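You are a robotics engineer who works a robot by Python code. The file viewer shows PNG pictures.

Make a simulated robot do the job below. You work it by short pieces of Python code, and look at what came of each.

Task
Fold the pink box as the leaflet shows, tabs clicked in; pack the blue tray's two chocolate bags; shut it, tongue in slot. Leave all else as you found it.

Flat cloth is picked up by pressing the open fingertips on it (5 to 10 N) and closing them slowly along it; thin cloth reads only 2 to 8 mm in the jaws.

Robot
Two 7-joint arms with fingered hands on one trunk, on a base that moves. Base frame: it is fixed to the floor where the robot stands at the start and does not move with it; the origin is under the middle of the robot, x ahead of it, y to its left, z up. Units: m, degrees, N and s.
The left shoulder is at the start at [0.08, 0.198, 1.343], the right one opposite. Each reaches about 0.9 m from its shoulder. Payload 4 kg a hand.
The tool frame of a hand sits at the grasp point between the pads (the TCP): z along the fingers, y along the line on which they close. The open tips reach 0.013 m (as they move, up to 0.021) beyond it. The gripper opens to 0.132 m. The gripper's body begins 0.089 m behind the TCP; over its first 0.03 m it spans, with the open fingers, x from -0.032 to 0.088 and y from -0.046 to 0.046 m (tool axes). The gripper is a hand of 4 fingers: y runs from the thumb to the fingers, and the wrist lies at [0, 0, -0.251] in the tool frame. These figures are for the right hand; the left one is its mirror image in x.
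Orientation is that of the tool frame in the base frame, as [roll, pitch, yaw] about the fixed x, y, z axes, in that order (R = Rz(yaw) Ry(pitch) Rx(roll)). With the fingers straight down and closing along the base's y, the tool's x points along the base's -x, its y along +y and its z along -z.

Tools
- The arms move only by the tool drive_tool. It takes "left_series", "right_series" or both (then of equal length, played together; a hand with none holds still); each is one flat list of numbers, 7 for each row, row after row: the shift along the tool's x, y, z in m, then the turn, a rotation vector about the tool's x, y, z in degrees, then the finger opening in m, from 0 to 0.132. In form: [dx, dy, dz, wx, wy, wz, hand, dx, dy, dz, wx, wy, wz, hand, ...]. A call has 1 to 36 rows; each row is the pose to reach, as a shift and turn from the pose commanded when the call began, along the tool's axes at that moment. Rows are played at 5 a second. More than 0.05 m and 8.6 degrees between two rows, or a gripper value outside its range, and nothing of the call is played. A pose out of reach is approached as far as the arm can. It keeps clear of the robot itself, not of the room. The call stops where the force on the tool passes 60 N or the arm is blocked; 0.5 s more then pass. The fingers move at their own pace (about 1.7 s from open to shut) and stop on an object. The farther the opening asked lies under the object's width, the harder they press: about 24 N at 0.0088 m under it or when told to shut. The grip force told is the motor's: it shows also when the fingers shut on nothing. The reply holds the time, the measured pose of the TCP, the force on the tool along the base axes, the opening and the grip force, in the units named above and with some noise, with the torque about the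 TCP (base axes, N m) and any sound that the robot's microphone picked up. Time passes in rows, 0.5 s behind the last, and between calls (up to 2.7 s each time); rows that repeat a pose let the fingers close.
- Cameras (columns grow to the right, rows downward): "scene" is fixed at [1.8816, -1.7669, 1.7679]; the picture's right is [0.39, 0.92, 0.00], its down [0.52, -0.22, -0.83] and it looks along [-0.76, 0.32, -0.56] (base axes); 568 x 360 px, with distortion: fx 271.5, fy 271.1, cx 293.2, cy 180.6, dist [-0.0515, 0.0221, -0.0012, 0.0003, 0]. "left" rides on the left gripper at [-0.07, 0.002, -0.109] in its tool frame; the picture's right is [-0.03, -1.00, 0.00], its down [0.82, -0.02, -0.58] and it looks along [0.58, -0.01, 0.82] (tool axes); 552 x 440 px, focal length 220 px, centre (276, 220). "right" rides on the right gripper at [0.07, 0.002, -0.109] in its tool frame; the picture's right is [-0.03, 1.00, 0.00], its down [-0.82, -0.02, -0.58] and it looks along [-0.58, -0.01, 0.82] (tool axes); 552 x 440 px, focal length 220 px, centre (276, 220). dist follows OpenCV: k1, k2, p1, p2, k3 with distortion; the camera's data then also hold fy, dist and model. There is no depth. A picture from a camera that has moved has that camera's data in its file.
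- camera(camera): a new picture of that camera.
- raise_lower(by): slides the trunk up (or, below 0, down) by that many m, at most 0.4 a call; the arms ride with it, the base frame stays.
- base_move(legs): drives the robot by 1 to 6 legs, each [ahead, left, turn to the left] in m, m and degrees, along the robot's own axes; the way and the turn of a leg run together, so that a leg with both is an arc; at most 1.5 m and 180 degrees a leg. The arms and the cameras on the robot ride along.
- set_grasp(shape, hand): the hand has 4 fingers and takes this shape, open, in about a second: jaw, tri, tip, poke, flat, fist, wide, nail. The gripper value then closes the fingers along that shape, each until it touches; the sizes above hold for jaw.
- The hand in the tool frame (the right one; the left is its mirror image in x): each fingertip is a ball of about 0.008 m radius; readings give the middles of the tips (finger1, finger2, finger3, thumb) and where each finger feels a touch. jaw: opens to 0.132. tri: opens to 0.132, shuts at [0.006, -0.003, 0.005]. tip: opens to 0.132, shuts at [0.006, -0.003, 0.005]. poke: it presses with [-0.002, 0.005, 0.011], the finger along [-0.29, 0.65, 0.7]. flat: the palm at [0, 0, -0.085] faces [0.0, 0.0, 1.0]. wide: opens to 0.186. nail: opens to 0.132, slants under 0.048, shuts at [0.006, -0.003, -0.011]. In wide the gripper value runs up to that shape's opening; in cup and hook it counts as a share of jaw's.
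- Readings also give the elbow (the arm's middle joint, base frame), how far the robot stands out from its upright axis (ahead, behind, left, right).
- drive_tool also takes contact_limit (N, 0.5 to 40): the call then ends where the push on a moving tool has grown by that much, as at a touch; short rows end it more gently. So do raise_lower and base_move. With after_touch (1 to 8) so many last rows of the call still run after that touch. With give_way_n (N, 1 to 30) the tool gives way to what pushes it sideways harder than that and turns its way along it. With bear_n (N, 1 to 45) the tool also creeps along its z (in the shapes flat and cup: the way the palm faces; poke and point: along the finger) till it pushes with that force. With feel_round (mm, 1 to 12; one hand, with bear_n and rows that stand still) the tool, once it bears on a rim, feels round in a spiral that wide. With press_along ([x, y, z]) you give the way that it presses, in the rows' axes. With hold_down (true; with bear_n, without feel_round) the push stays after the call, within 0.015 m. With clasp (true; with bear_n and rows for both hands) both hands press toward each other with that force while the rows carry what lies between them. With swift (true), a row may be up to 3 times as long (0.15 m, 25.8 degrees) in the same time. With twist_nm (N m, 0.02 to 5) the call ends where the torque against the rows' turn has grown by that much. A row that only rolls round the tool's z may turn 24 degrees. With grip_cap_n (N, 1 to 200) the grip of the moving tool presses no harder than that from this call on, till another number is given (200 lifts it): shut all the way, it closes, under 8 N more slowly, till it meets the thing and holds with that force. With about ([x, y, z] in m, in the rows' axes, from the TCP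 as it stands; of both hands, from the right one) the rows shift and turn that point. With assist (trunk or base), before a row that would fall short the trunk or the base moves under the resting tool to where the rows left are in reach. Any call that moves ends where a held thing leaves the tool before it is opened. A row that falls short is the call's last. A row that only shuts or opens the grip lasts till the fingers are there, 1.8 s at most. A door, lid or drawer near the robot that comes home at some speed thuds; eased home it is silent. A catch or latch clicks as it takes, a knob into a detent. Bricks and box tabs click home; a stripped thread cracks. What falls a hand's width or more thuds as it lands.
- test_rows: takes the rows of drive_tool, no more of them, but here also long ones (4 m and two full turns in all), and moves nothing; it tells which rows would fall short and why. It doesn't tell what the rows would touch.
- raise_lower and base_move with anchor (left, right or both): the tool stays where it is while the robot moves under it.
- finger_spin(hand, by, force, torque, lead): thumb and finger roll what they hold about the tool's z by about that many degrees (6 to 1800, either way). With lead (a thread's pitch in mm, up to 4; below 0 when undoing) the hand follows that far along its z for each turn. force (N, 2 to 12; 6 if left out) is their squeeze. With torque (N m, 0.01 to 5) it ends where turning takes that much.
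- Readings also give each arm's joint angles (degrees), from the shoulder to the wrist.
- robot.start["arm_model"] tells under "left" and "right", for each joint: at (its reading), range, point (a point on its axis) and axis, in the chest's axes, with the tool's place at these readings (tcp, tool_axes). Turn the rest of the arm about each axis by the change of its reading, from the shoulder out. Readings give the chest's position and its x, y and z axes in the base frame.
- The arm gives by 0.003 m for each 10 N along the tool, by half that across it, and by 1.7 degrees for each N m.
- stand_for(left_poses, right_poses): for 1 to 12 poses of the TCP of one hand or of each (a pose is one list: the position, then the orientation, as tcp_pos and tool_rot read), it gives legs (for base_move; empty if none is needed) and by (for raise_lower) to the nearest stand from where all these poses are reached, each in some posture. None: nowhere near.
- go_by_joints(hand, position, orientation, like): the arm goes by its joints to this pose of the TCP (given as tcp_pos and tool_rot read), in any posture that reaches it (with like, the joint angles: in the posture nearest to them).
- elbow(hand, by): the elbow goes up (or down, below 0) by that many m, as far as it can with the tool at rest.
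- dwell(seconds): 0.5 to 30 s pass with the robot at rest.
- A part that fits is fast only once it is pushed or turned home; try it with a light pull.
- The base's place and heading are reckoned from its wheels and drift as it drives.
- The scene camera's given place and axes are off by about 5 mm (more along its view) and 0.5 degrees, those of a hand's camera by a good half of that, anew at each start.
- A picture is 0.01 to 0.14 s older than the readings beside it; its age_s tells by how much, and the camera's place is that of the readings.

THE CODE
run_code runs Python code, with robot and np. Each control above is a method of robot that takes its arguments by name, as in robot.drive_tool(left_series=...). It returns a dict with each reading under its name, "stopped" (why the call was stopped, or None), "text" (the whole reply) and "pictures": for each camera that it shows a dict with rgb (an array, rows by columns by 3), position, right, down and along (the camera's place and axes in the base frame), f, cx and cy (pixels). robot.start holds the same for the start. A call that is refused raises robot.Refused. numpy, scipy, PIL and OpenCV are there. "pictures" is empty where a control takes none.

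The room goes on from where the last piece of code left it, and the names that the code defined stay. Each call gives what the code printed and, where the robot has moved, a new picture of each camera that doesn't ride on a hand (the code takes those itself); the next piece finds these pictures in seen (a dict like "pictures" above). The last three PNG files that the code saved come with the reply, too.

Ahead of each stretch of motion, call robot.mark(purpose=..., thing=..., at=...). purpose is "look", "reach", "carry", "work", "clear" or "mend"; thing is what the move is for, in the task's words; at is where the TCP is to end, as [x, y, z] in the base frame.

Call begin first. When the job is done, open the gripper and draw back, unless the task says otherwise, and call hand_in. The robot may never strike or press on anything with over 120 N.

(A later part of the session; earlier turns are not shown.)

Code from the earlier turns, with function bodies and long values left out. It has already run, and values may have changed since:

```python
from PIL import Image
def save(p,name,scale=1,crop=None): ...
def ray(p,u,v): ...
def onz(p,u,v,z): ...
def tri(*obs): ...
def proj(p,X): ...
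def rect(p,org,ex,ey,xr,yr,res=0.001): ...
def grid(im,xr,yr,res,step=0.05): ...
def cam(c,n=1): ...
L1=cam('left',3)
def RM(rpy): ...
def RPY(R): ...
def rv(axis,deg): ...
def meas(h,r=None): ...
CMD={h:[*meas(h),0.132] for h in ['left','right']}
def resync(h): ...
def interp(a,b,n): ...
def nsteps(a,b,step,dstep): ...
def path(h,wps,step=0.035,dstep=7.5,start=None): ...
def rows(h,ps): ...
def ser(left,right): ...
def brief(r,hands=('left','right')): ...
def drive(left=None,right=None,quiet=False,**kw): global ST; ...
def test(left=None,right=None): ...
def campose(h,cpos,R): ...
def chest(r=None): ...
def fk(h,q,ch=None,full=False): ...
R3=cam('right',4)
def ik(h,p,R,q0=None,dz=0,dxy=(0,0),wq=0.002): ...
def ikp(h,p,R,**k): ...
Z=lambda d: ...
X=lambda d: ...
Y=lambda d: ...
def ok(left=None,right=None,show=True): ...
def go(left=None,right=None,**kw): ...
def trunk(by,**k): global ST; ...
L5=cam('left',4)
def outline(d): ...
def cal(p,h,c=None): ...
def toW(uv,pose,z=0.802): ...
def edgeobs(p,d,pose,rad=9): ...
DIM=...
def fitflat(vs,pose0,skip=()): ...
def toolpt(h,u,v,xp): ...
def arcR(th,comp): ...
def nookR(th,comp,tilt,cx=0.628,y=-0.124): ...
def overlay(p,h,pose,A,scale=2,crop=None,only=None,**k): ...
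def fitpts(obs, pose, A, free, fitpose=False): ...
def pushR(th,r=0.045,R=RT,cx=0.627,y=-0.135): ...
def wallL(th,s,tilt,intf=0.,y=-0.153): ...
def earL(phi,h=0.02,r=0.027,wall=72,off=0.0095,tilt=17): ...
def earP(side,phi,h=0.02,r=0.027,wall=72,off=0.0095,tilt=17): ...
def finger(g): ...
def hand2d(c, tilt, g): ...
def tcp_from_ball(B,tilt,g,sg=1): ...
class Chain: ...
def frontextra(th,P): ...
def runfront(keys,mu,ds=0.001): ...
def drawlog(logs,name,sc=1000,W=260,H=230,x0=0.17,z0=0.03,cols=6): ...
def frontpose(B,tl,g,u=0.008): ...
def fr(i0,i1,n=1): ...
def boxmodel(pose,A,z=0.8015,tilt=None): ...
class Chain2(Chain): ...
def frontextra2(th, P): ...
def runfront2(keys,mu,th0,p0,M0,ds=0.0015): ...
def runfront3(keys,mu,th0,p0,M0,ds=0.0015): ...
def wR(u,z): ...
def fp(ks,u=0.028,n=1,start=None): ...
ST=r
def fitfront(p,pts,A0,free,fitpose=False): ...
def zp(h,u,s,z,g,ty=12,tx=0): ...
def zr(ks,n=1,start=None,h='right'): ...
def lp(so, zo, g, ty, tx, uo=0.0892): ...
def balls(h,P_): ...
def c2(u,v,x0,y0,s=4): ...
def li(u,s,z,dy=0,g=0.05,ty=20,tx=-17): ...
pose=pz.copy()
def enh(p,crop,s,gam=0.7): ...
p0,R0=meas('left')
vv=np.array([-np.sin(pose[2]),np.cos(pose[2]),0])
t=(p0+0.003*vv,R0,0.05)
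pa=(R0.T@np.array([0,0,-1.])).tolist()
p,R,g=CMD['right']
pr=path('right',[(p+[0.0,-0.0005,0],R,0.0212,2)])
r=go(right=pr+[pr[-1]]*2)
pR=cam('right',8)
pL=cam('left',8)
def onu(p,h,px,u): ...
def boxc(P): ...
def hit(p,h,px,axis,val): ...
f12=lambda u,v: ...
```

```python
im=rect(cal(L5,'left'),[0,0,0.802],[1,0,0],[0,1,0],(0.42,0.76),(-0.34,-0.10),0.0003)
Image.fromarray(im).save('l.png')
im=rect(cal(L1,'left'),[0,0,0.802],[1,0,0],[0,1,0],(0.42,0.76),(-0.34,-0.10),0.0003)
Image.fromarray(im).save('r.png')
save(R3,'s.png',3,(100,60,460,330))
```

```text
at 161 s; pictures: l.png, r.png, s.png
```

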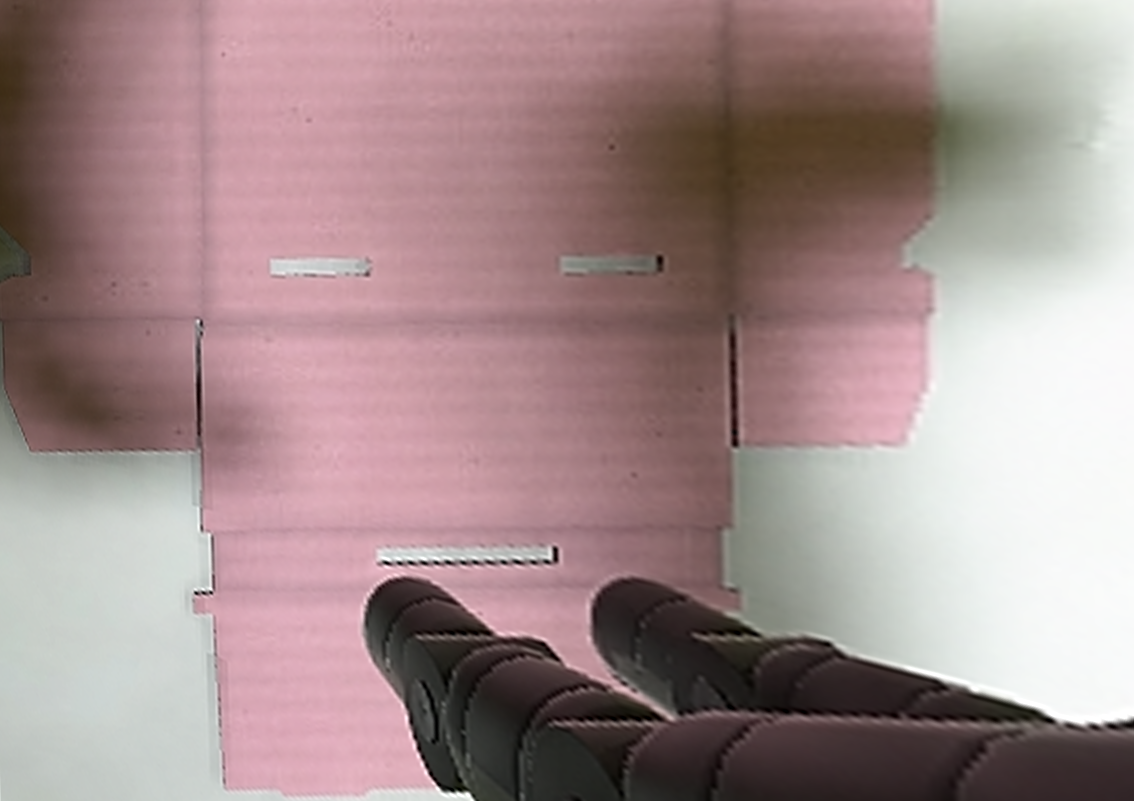

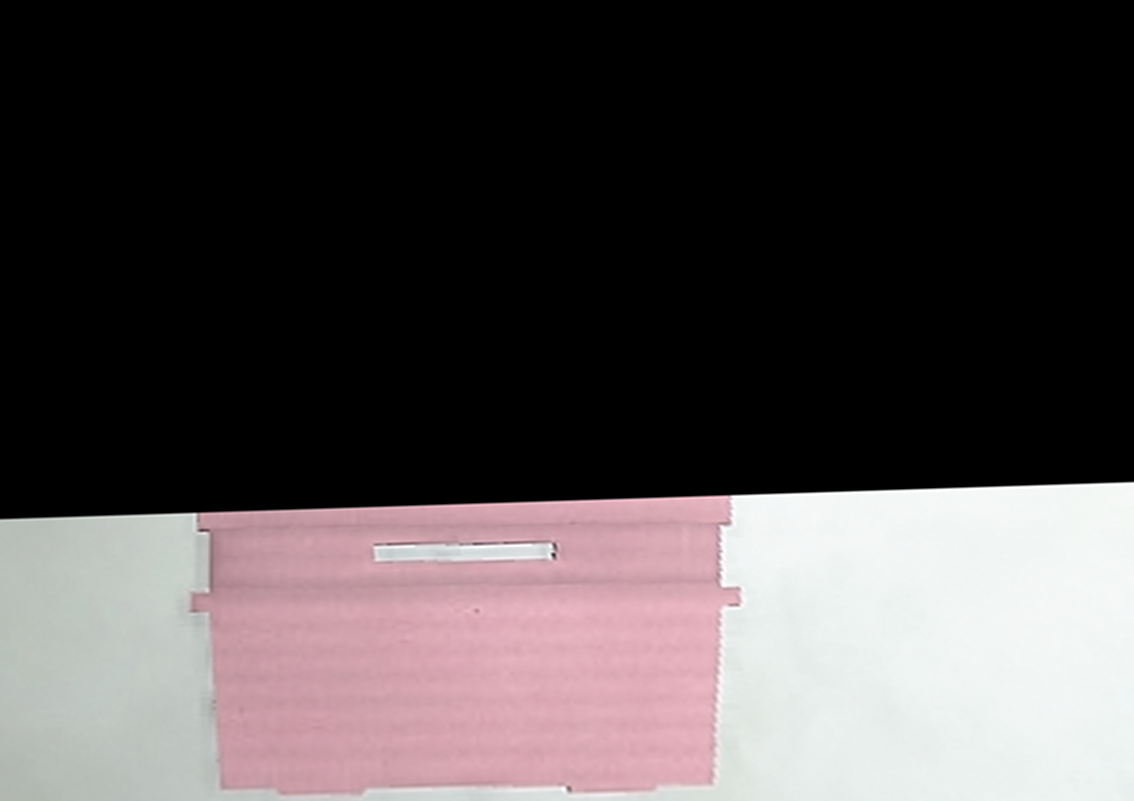

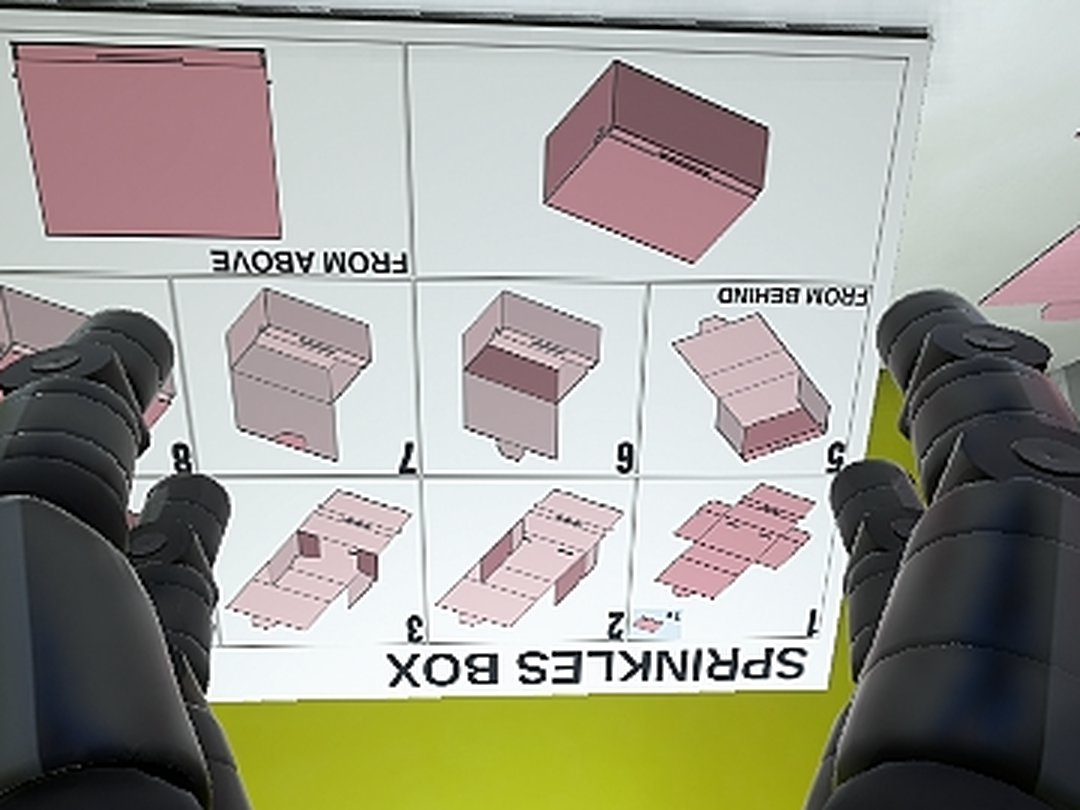

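```python
def tips(h,r=None):
    r=r or ST;p,R=meas(h,r)
    return np.round([boxc(p+R@np.array(t)) for t in r[h+'_fingertips']],4)
print(tips('right'));print(tips('left'))
uu=np.array([np.cos(pose[2]),np.sin(pose[2]),0]);vv=np.array([-np.sin(pose[2]),np.cos(pose[2]),0])
p,R,g=CMD['right']
pr=path('right',[(p+0.003*uu,R,g,2)])
r=go(right=pr+[pr[-1]])
print(tips('right'))
pR=cam('right',8);pL=cam('left',8)
enh(pR,(220,215,310,300),12).save('r.png');enh(pL,(200,165,305,260),10).save('l.png')
```

```text
[[ 0.0945 -0.0019  0.0235]
 [ 0.0606 -0.0101  0.0301]
 [ 0.0515  0.0257  0.0304]
 [ 0.0868  0.0347  0.0225]]
[[-0.0959  0.0195  0.0622]
 [-0.0619  0.0162  0.0748]
 [-0.0523  0.0808  0.0555]
 [-0.0873  0.0827  0.0431]]
clock: 161.9
left_tcp_pos: [0.5061, -0.181, 0.8647]
left_tool_rot: [162.4, -20.2, -15.2]
left_force: [-1.9, -5.7, 15.7]
left_still pressing with: 14
left_wrist_torque: [-0.54, -0.07, -0.06]
left_width: 0.0496
left_finger_force: 0.1
left_touch: [-, [0.0144, 0.0345, 0.0146], -, [-0.0131, -0.0362, 0.0129]]
right_tcp_pos: [0.6479, -0.2543, 0.8333]
right_tool_rot: [-179.6, 11.8, 0.7]
right_force: [-1.3, 0.8, 0.0]
right_wrist_torque: [-0.02, 0.04, -0.02]
right_width: 0.021
right_finger_force: 0.2
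right_touch: [-, -, [-0.0203, -0.0125, 0.0055], -]
right joints allow a turn about the tool's z of: [230.0, -140.0]
[[ 0.0985 -0.0027  0.0239]
 [ 0.0646 -0.011   0.0305]
 [ 0.0554  0.0249  0.0308]
 [ 0.092   0.0324  0.0235]]
at 162 s; pictures: scene, r.png, l.png
```

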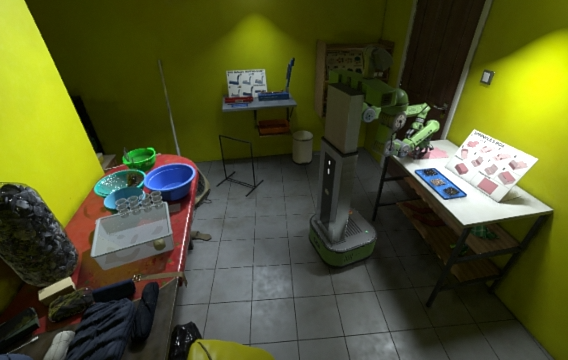

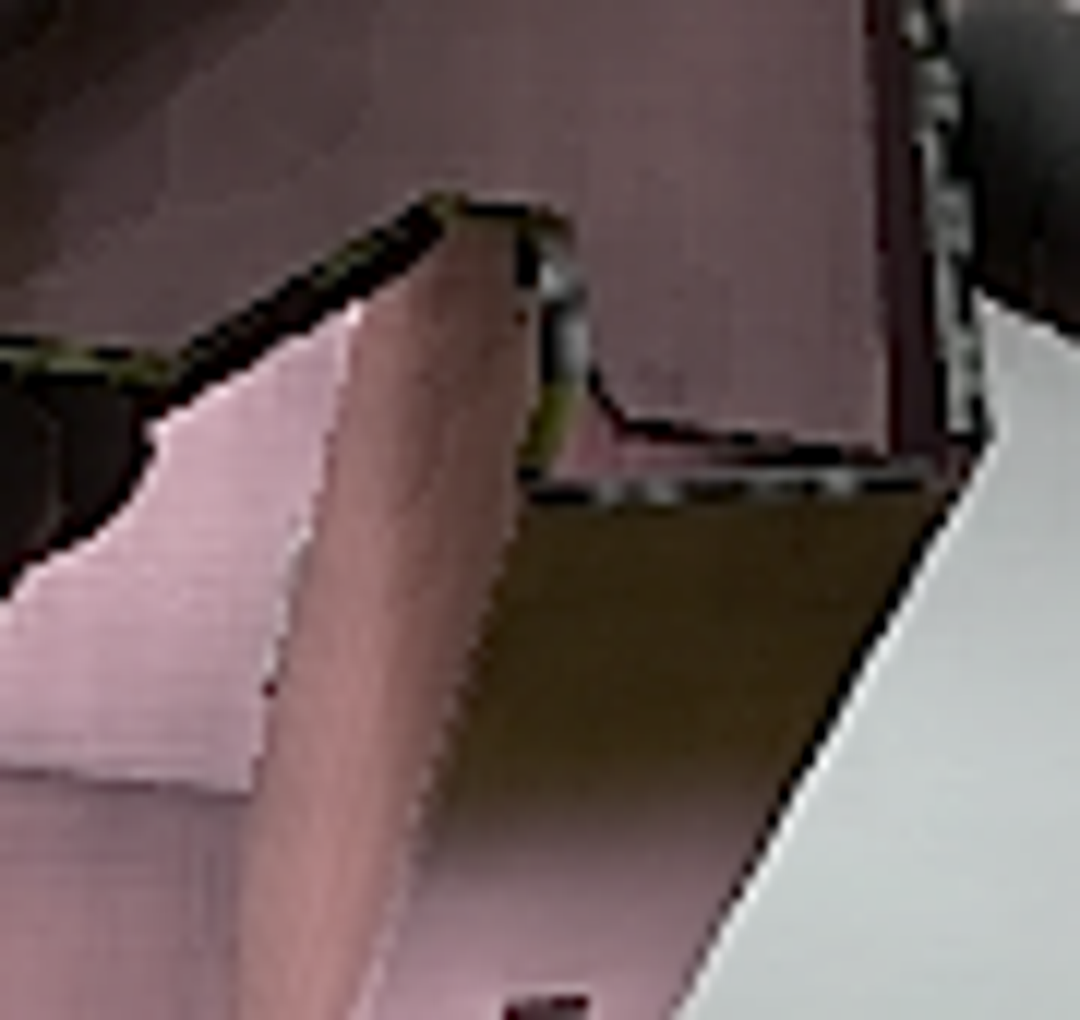

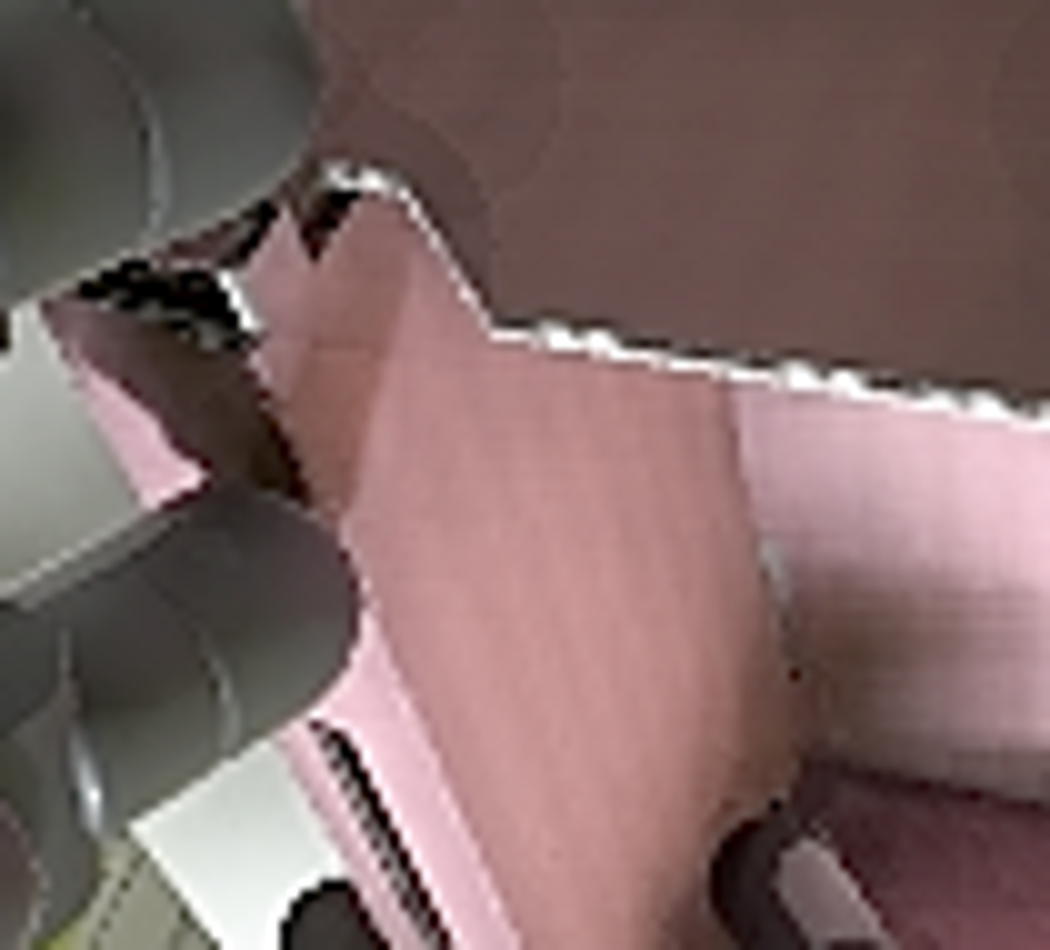

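```python
p0,R0=meas('left')
F=np.array(ST['left_force'])
CMD['left'][0]=p0-np.array([0.00015*F[0],0.00015*F[1],0.0003*F[2]]);CMD['left'][1]=R0
b=balls('left',(p0,R0,0.05))['x_front'];print(b)
t1=li(b[0],b[1]-0.0005,b[2]+0.0015,0.5)
r=go(left=path('left',[(*t1,2)])+[t1]*2)
print(tips('left'))
pR=cam('right',8);pL=cam('left',8)
enh(pR,(220,215,310,300),12).save('r.png');enh(pL,(200,165,305,260),10).save('l.png')
```

```text
[-0.0626  0.0173  0.0748]
clock: 163.3
left_tcp_pos: [0.505, -0.1806, 0.8669]
left_tool_rot: [163.7, -19.8, -12.9]
left_force: [0.3, 0.8, 1.9]
left_mean force: [-0.8, -0.5, 4.2]
left_wrist_torque: [-0.05, -0.06, 0.02]
left_width: 0.0479
left_finger_force: 0.1
left_touch: [-, [0.0136, 0.0249, 0.0124], -, -]
right_tcp_pos: [0.6473, -0.2532, 0.832]
right_tool_rot: [-179.7, 11.8, 0.6]
right_force: [0.8, -0.1, 0.1]
right_mean force: [0.36, 0.0, 0.06]
right_wrist_torque: [-0.02, 0.0, -0.02]
right_width: 0.0191
right_finger_force: 0.0
right_touch: [-, [-0.0162, 0.0118, 0.0053], [-0.0212, -0.0106, 0.0067], -]
left joints allow a turn about the tool's z of: [110.0, -240.0]
[[-0.0962  0.0177  0.0641]
 [-0.0609  0.0262  0.0742]
 [-0.0556  0.0812  0.0585]
 [-0.0895  0.0812  0.0455]]
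at 163 s; pictures: scene, r.png, l.png
```

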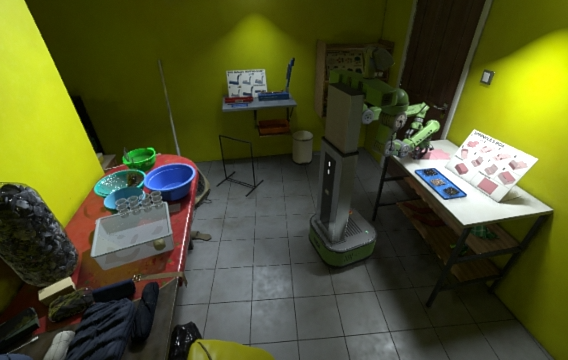

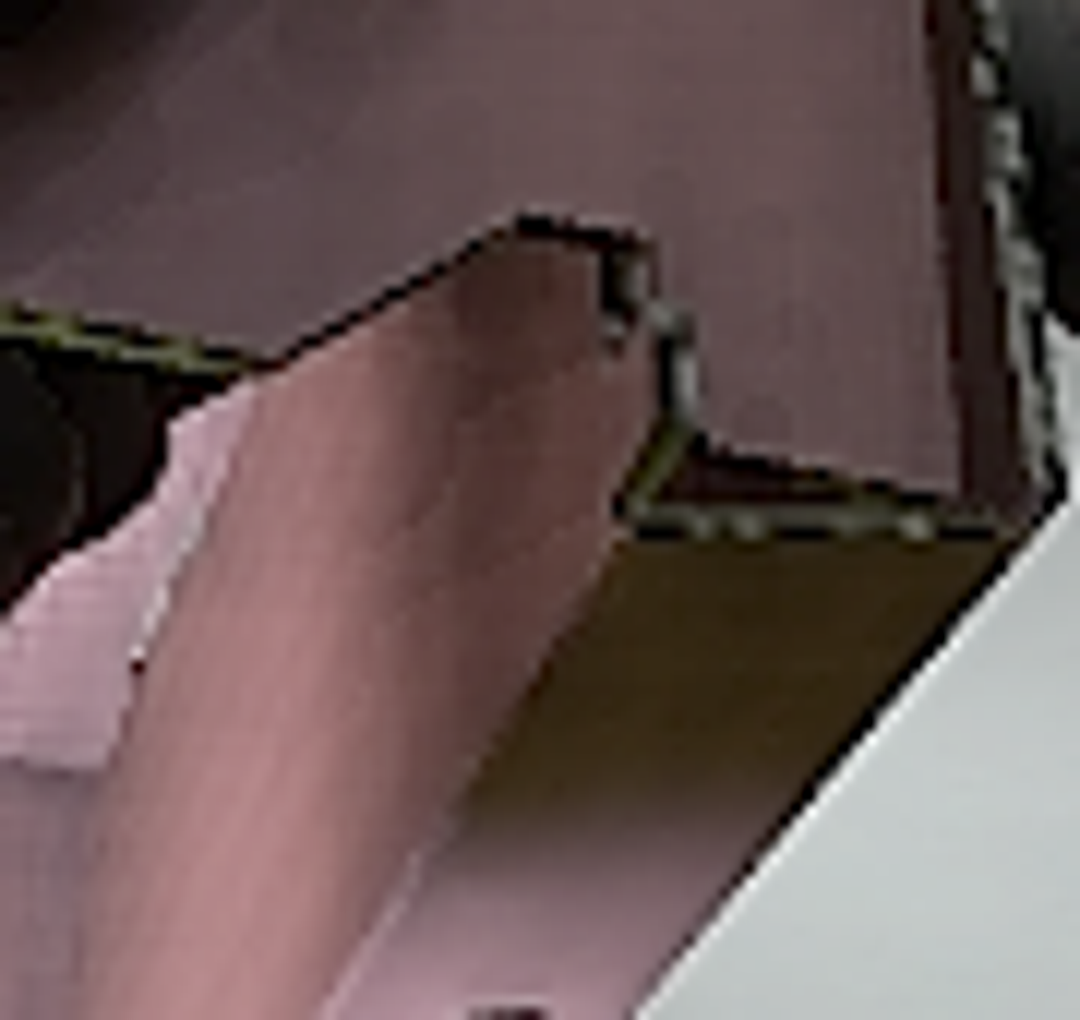

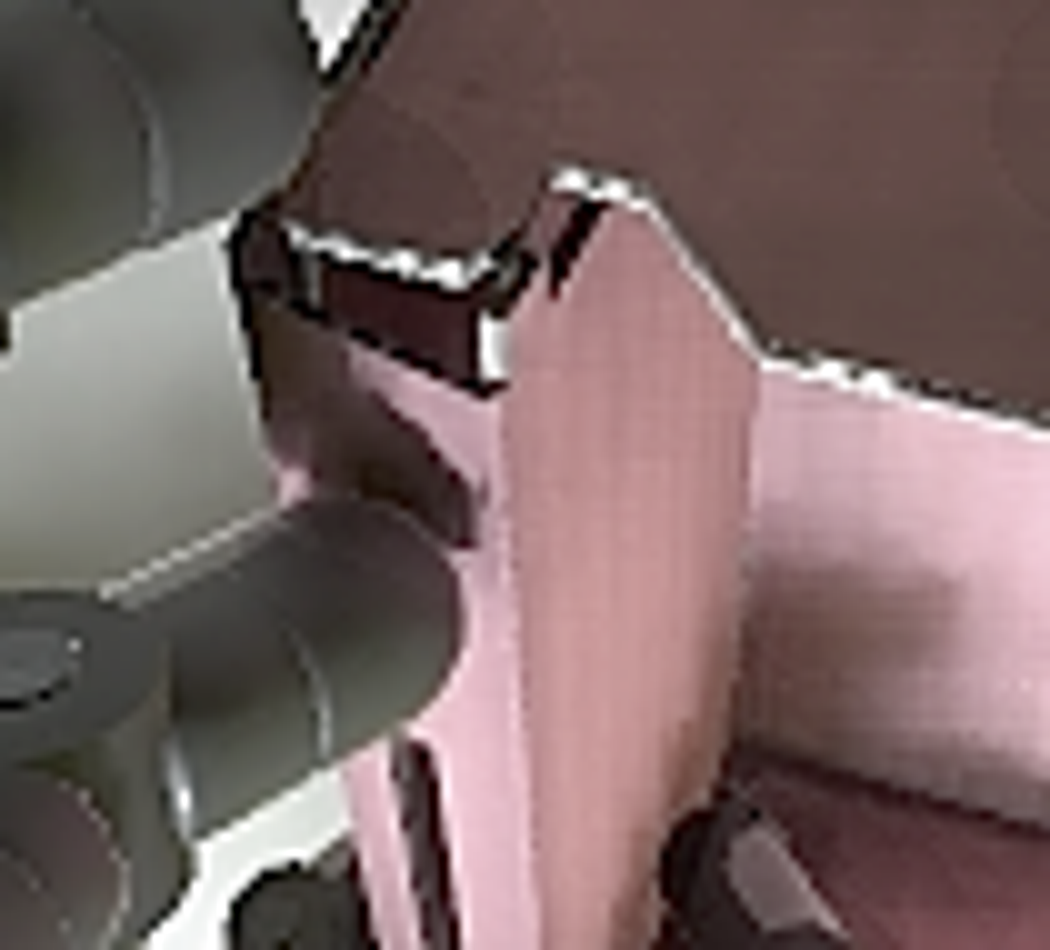

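```python
save(pR,'r.png',4,(130,130,400,380));save(pL,'l.png',4,(170,100,470,340))
```

```text
at 163 s; pictures: r.png, l.png
```

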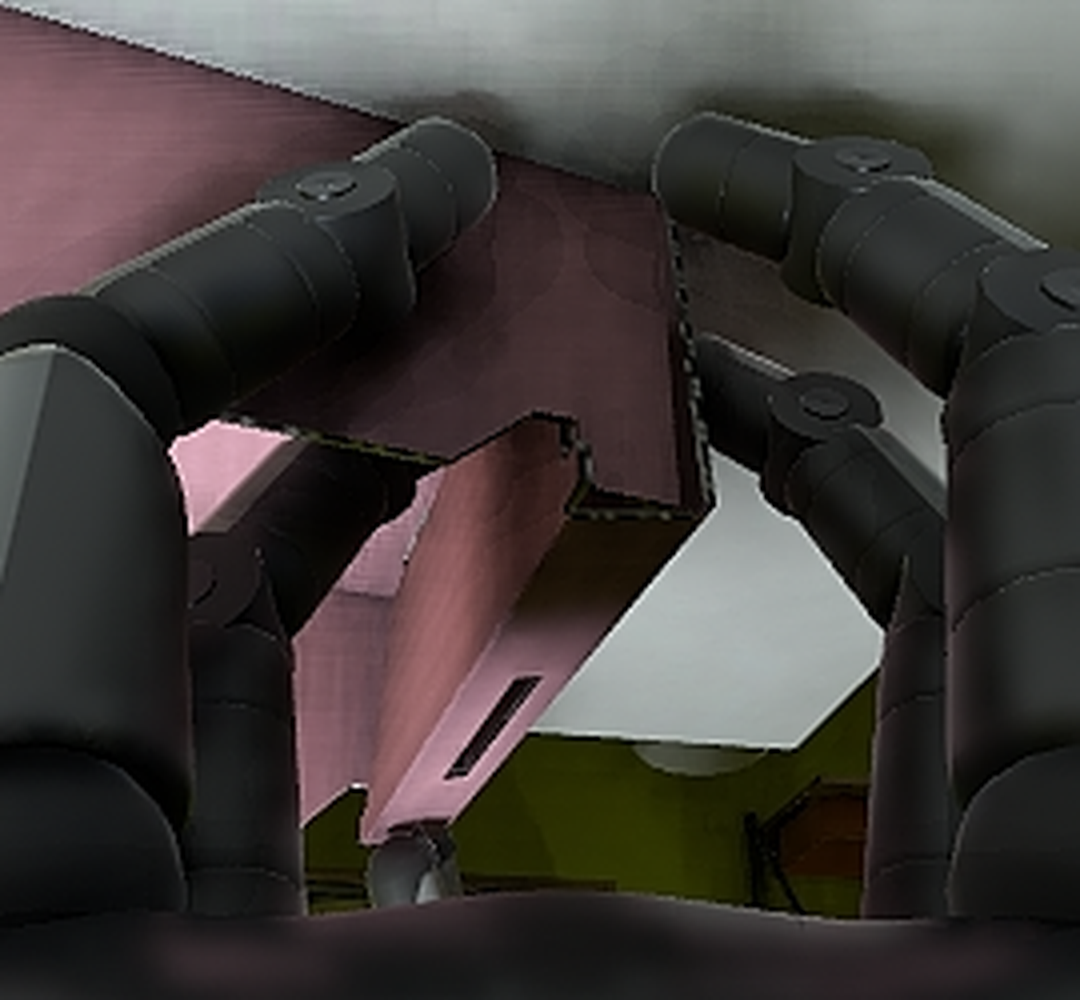

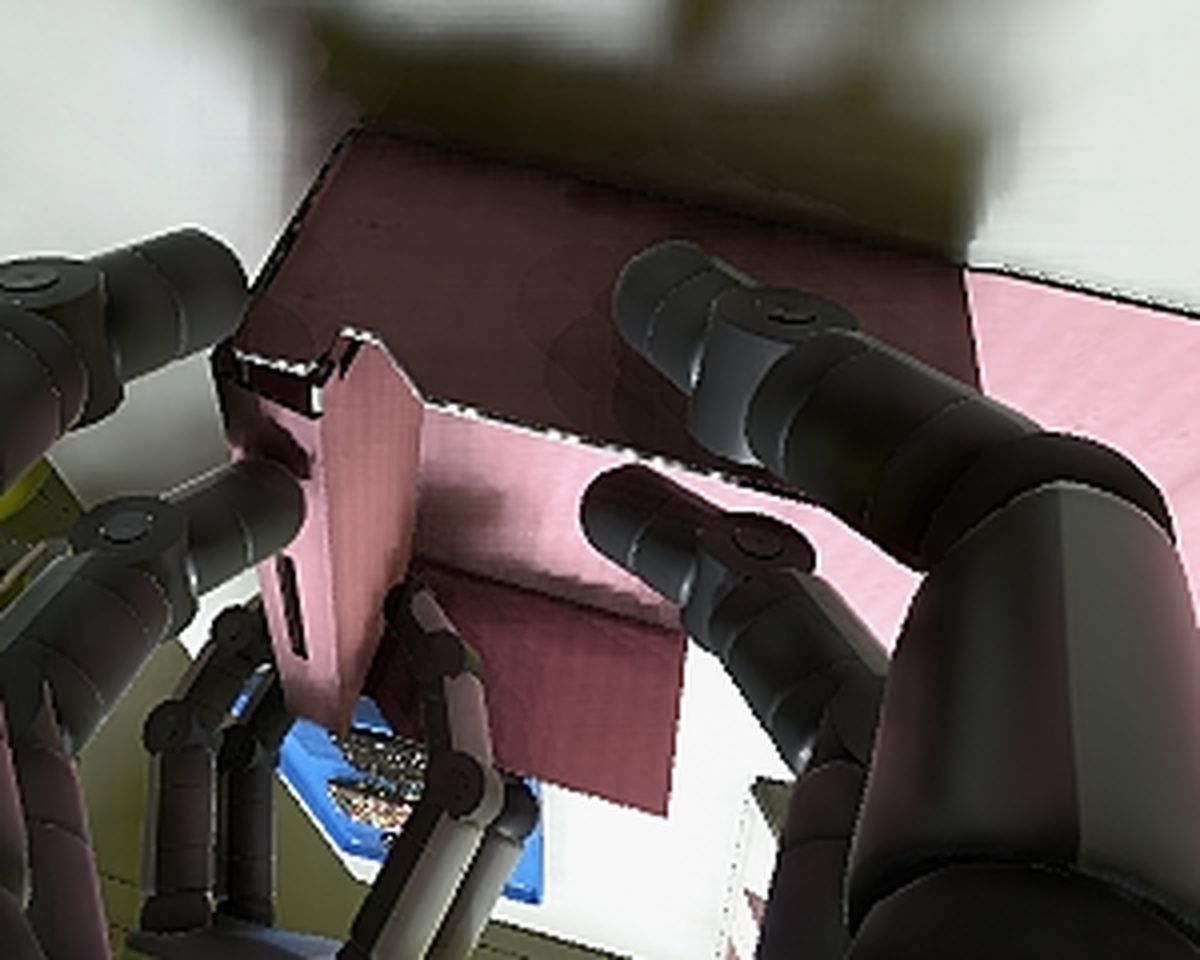

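```python
obs=[(pR,'right',n,i,*c2(u,v,130,130)) for n,i,u,v in [('floor',1,657,196),('R',7,680,503),('R',6,590,485),('R',2,447,463),('R',3,535,412),('R',4,575,422),('M',2,570,516),('M',1,697,516),('F',2,712,498)]]
obs+=[(pL,'left',n,i,*c2(u,v,170,100)) for n,i,u,v in [('floor',0,358,131),('floor',3,965,267),('F',3,217,355),('M',3,315,413),('M',2,343,733),('R',1,668,815),('L',2,425,402),('L',7,235,350),('L',3,368,335)]]
DIM0=dict(DIM)
for Hf in (0.063,0.062,0.061):
    DIM['Hf']=Hf
    a,pz,res=fitpts(obs,pose,dict(R=89,L=90,eR=90,eL=90,F=90,M=80,I=99),['F','M','R','L'],True);print(Hf,a,pz,np.sqrt((res**2).mean()))
DIM['Hf']=0.062
a,pz,res=fitpts(obs,pose,dict(R=89,L=90,eR=90,eL=90,F=90,M=80,I=99),['F','M','R','L'],True);print(res.reshape(-1,2))
pose=pz.copy()
print(tips('right'));print(tips('left'))
Image.fromarray(overlay(pR,'right',pose,a,scale=4,crop=(130,130,400,380))).save('r.png')
Image.fromarray(overlay(pL,'left',pose,a,scale=4,crop=(170,100,470,340))).save('l.png')
```

```text
0.063 {'R': np.float64(92.3), 'L': np.float64(86.7), 'eR': 90, 'eL': 90, 'F': np.float64(88.0), 'M': np.float64(87.0), 'I': 99} [ 0.5875 -0.1858 -0.3431] 1.3852396503453435
0.062 {'R': np.float64(92.1), 'L': np.float64(86.8), 'eR': 90, 'eL': 90, 'F': np.float64(87.9), 'M': np.float64(84.0), 'I': 99} [ 0.5873 -0.1857 -0.3436] 1.14624992426996
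0.061 {'R': np.float64(91.9), 'L': np.float64(87.0), 'eR': 90, 'eL': 90, 'F': np.float64(87.8), 'M': np.float64(81.1), 'I': 99} [ 0.5871 -0.1857 -0.3441] 1.0410998457827612
[[ 0.9  1.3]
 [-1.   0.1]
 [ 1.7  0.8]
 [ 1.1 -0.8]
 [-0.9  0.2]
 [ 0.1  0.1]
 [ 0.7 -1.2]
 [-0.   0.6]
 [-1.1  1.8]
 [-1.   0.4]
 [ 1.3 -0.6]
 [-1.2  2.8]
 [-0.4  1.2]
 [ 0.2  0.4]
 [ 2.1  1.5]
 [-0.9 -1.1]
 [-0.7  0.3]
 [ 2.5  1. ]]
[[ 0.1009  0.0022  0.0227]
 [ 0.0683 -0.0104  0.0287]
 [ 0.0556  0.0237  0.0299]
 [ 0.0891  0.0367  0.0216]]
[[-0.0939 -0.0014  0.0641]
 [-0.0599  0.0112  0.0742]
 [-0.0611  0.0665  0.0585]
 [-0.0947  0.0625  0.0455]]
at 163 s; pictures: r.png, l.png
```

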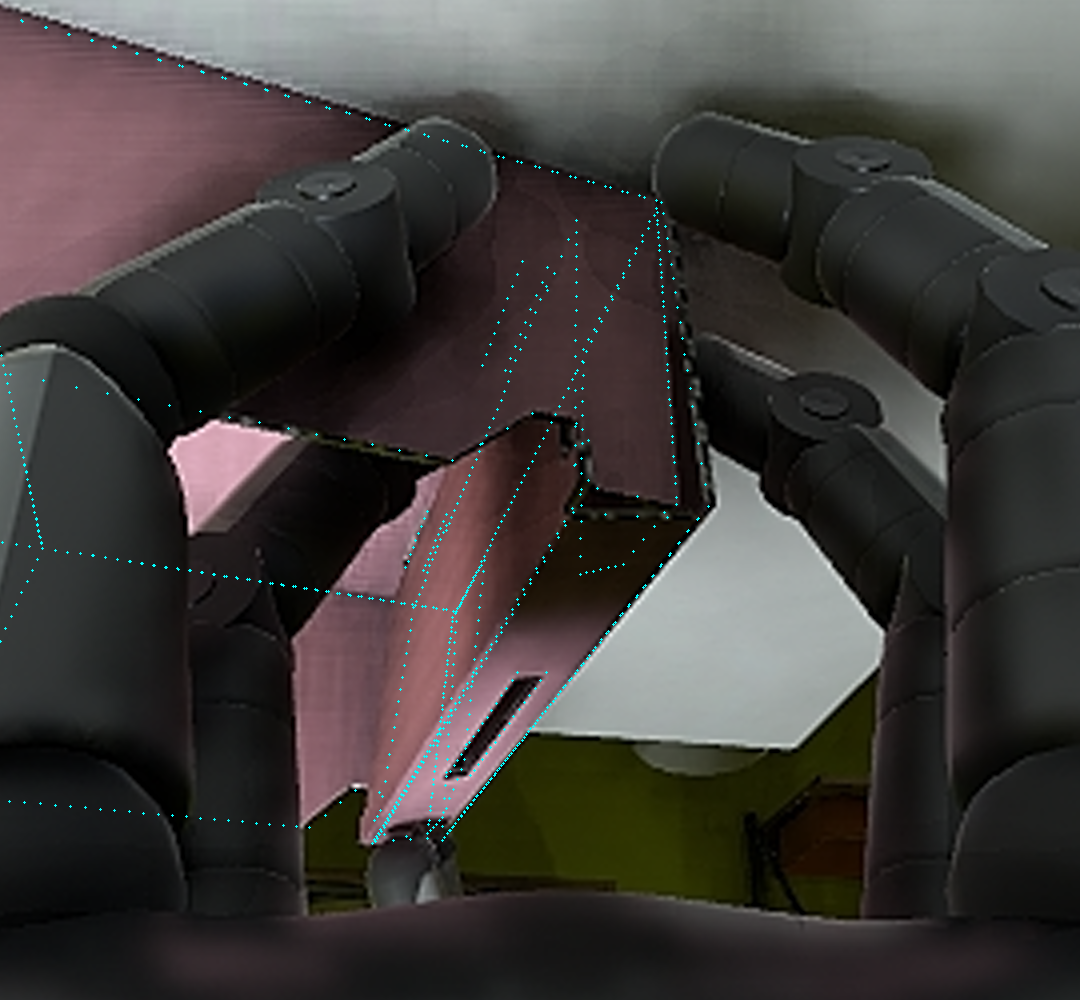

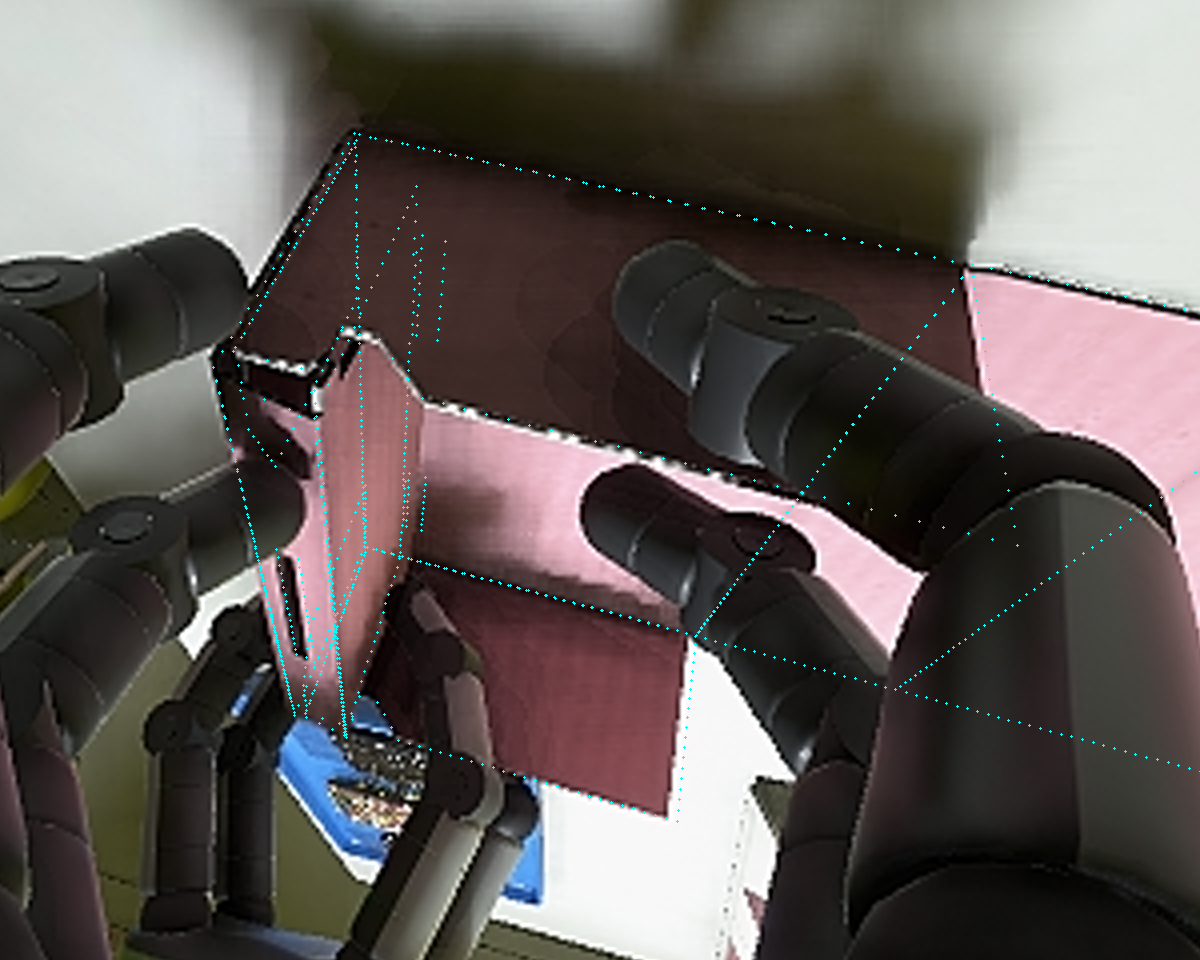

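```python
resync('left');CMD['left'][2]=0.05
print(balls('left',CMD['left']))
ws=[(*li(-0.060,0.004,0.083,6),1),(*li(-0.061,0.011,0.0835,3.5),1),(*li(-0.061,0.0150,0.081,2.0),1),(*li(-0.061,0.0150,0.0785,2.0),1)]
pl=path('left',ws)
robot.mark(purpose='work',thing='rim of the pink box',at=(pl[-1][0]-[0,0,0.004]).tolist())
r=go(left=pl)
print(tips('left'))
pR=cam('right',8);pL=cam('left',8)
Image.fromarray(overlay(pR,'right',pose,a,scale=4,crop=(130,130,400,380))).save('r.png')
Image.fromarray(overlay(pL,'left',pose,a,scale=4,crop=(170,100,470,340))).save('l.png')
enh(pR,(220,215,320,300),10).save('s.png')
```

```text
{'x_front': array([-0.06  ,  0.0028,  0.0762]), 'nx_front': array([-0.0936, -0.0012,  0.064 ]), 'x_far': array([-0.0613,  0.0665,  0.0588]), 'nx_far': array([-0.0949,  0.0625,  0.0466])}
clock: 165.4
left_tcp_pos: [0.5112, -0.1685, 0.8679]
left_tool_rot: [162.8, -19.8, -17.8]
left_force: [-0.1, 0.1, -0.2]
left_wrist_torque: [0.02, 0.04, 0.05]
left_width: 0.0509
left_finger_force: 0.2
left_touch: [-, -, -, [-0.0109, -0.0345, 0.0063]]
right_tcp_pos: [0.6472, -0.2534, 0.8319]
right_tool_rot: [-179.7, 11.6, 0.6]
right_force: [0.8, -0.5, 1.2]
right_wrist_torque: [-0.01, 0.01, 0.01]
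right_width: 0.0219
right_finger_force: 0.1
right_touch: [-, [-0.0152, 0.012, 0.0057], [-0.021, -0.0128, 0.006], -]
left joints allow a turn about the tool's z of: [100.0, -250.0]
[[-0.0952  0.0136  0.0656]
 [-0.0608  0.0146  0.0777]
 [-0.0564  0.0781  0.0591]
 [-0.091   0.0767  0.047 ]]
at 165 s; pictures: scene, r.png, l.png, s.png
```

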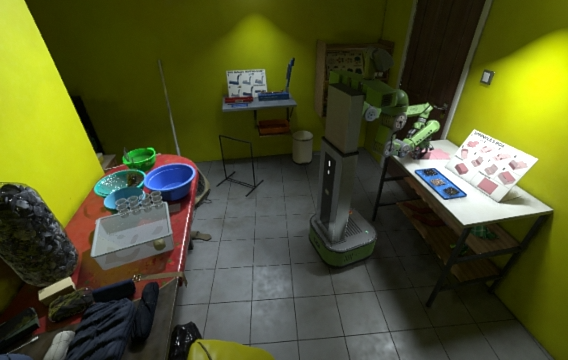

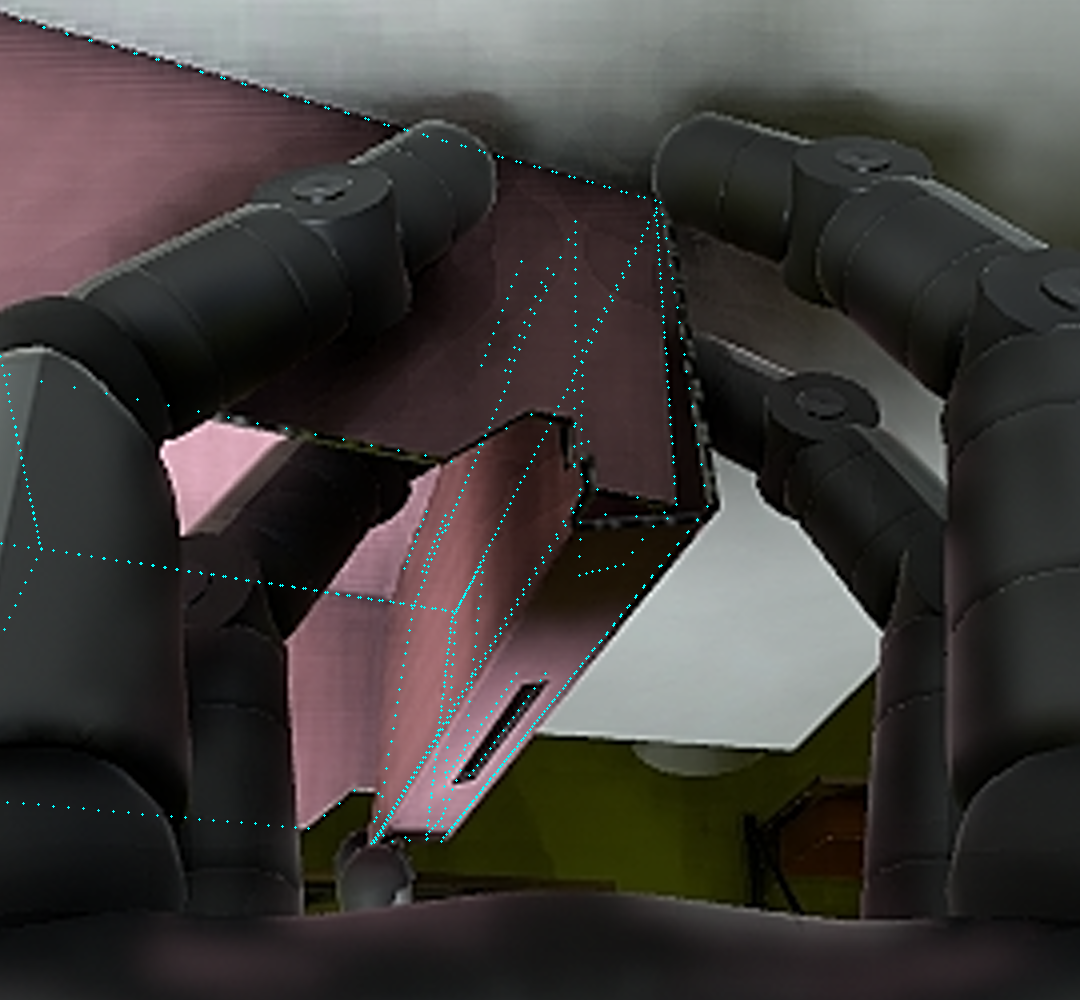

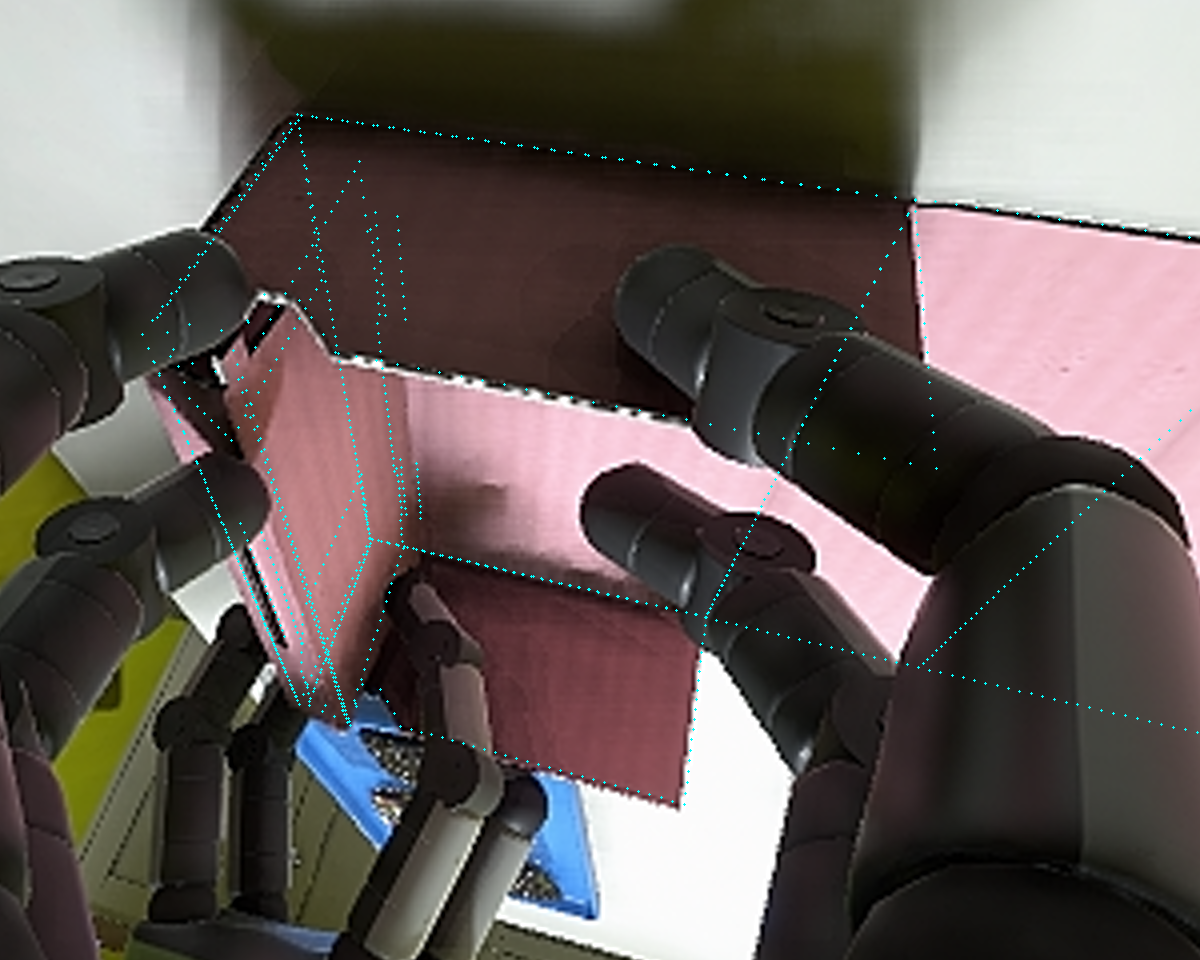

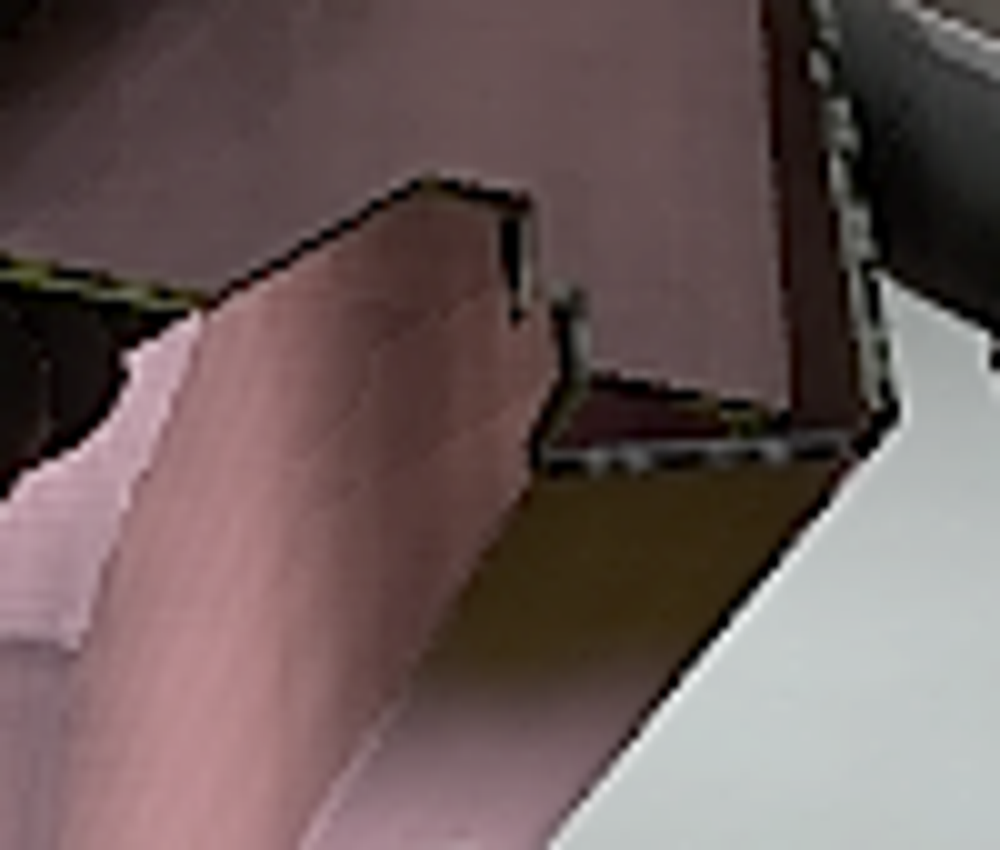

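```python
resync('left')
b=balls('left',CMD['left'])['x_front'];print(b)
ws=[(*li(-0.061,0.0155,0.0748,2.0),2),(*li(-0.0605,0.0160,0.0745,-3.0),4),(*li(-0.0605,0.0160,0.0745,-3.0),1)]
print(balls('left',ws[-1][:3]))
r=go(left=path('left',ws))
print(tips('left'));print(tips('right'))
pR=cam('right',8);pL=cam('left',8)
a9=dict(a,L=90,R=90,F=90,M=90,I=90)
Image.fromarray(overlay(pR,'right',pose,a9,scale=4,crop=(130,130,400,380))).save('r.png')
Image.fromarray(overlay(pL,'left',pose,a9,scale=4,crop=(170,100,470,340))).save('l.png')
enh(pR,(220,215,320,300),10).save('s.png')
```

```text
[-0.0611  0.0149  0.0777]
{'x_front': array([-0.0605,  0.016 ,  0.0745]), 'nx_front': array([-0.0943,  0.0178,  0.0622]), 'x_far': array([-0.0506,  0.0787,  0.0564]), 'nx_far': array([-0.0844,  0.0805,  0.0441])}
clock: 167.0
left_tcp_pos: [0.5146, -0.1679, 0.8652]
left_tool_rot: [163.4, -20.3, -22.7]
left_force: [-0.9, 0.7, 3.2]
left_wrist_torque: [-0.02, 0.06, 0.08]
left_width: 0.0499
left_finger_force: 0.0
left_touch: [-, [0.0137, 0.0333, 0.0149], -, [-0.0142, -0.0366, 0.0137]]
right_tcp_pos: [0.6471, -0.2536, 0.8316]
right_tool_rot: [-179.7, 11.6, 0.6]
right_force: [-0.1, -0.6, -1.4]
right_wrist_torque: [-0.02, 0.0, -0.04]
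right_width: 0.0227
right_finger_force: 0.0
right_touch: [-, [-0.0162, 0.0125, 0.0035], [-0.0213, -0.0121, 0.0056], [0.0111, -0.0459, -0.0334]]
left joints allow a turn about the tool's z of: [100.0, -250.0]
[[-0.0949  0.0169  0.0624]
 [-0.0606  0.015   0.0748]
 [-0.0509  0.0781  0.0568]
 [-0.086   0.0799  0.0445]]
[[ 0.1009  0.0018  0.0223]
 [ 0.0681 -0.0111  0.0295]
 [ 0.0544  0.0237  0.0294]
 [ 0.0882  0.0375  0.0222]]
at 167 s; pictures: scene, r.png, l.png, s.png
```

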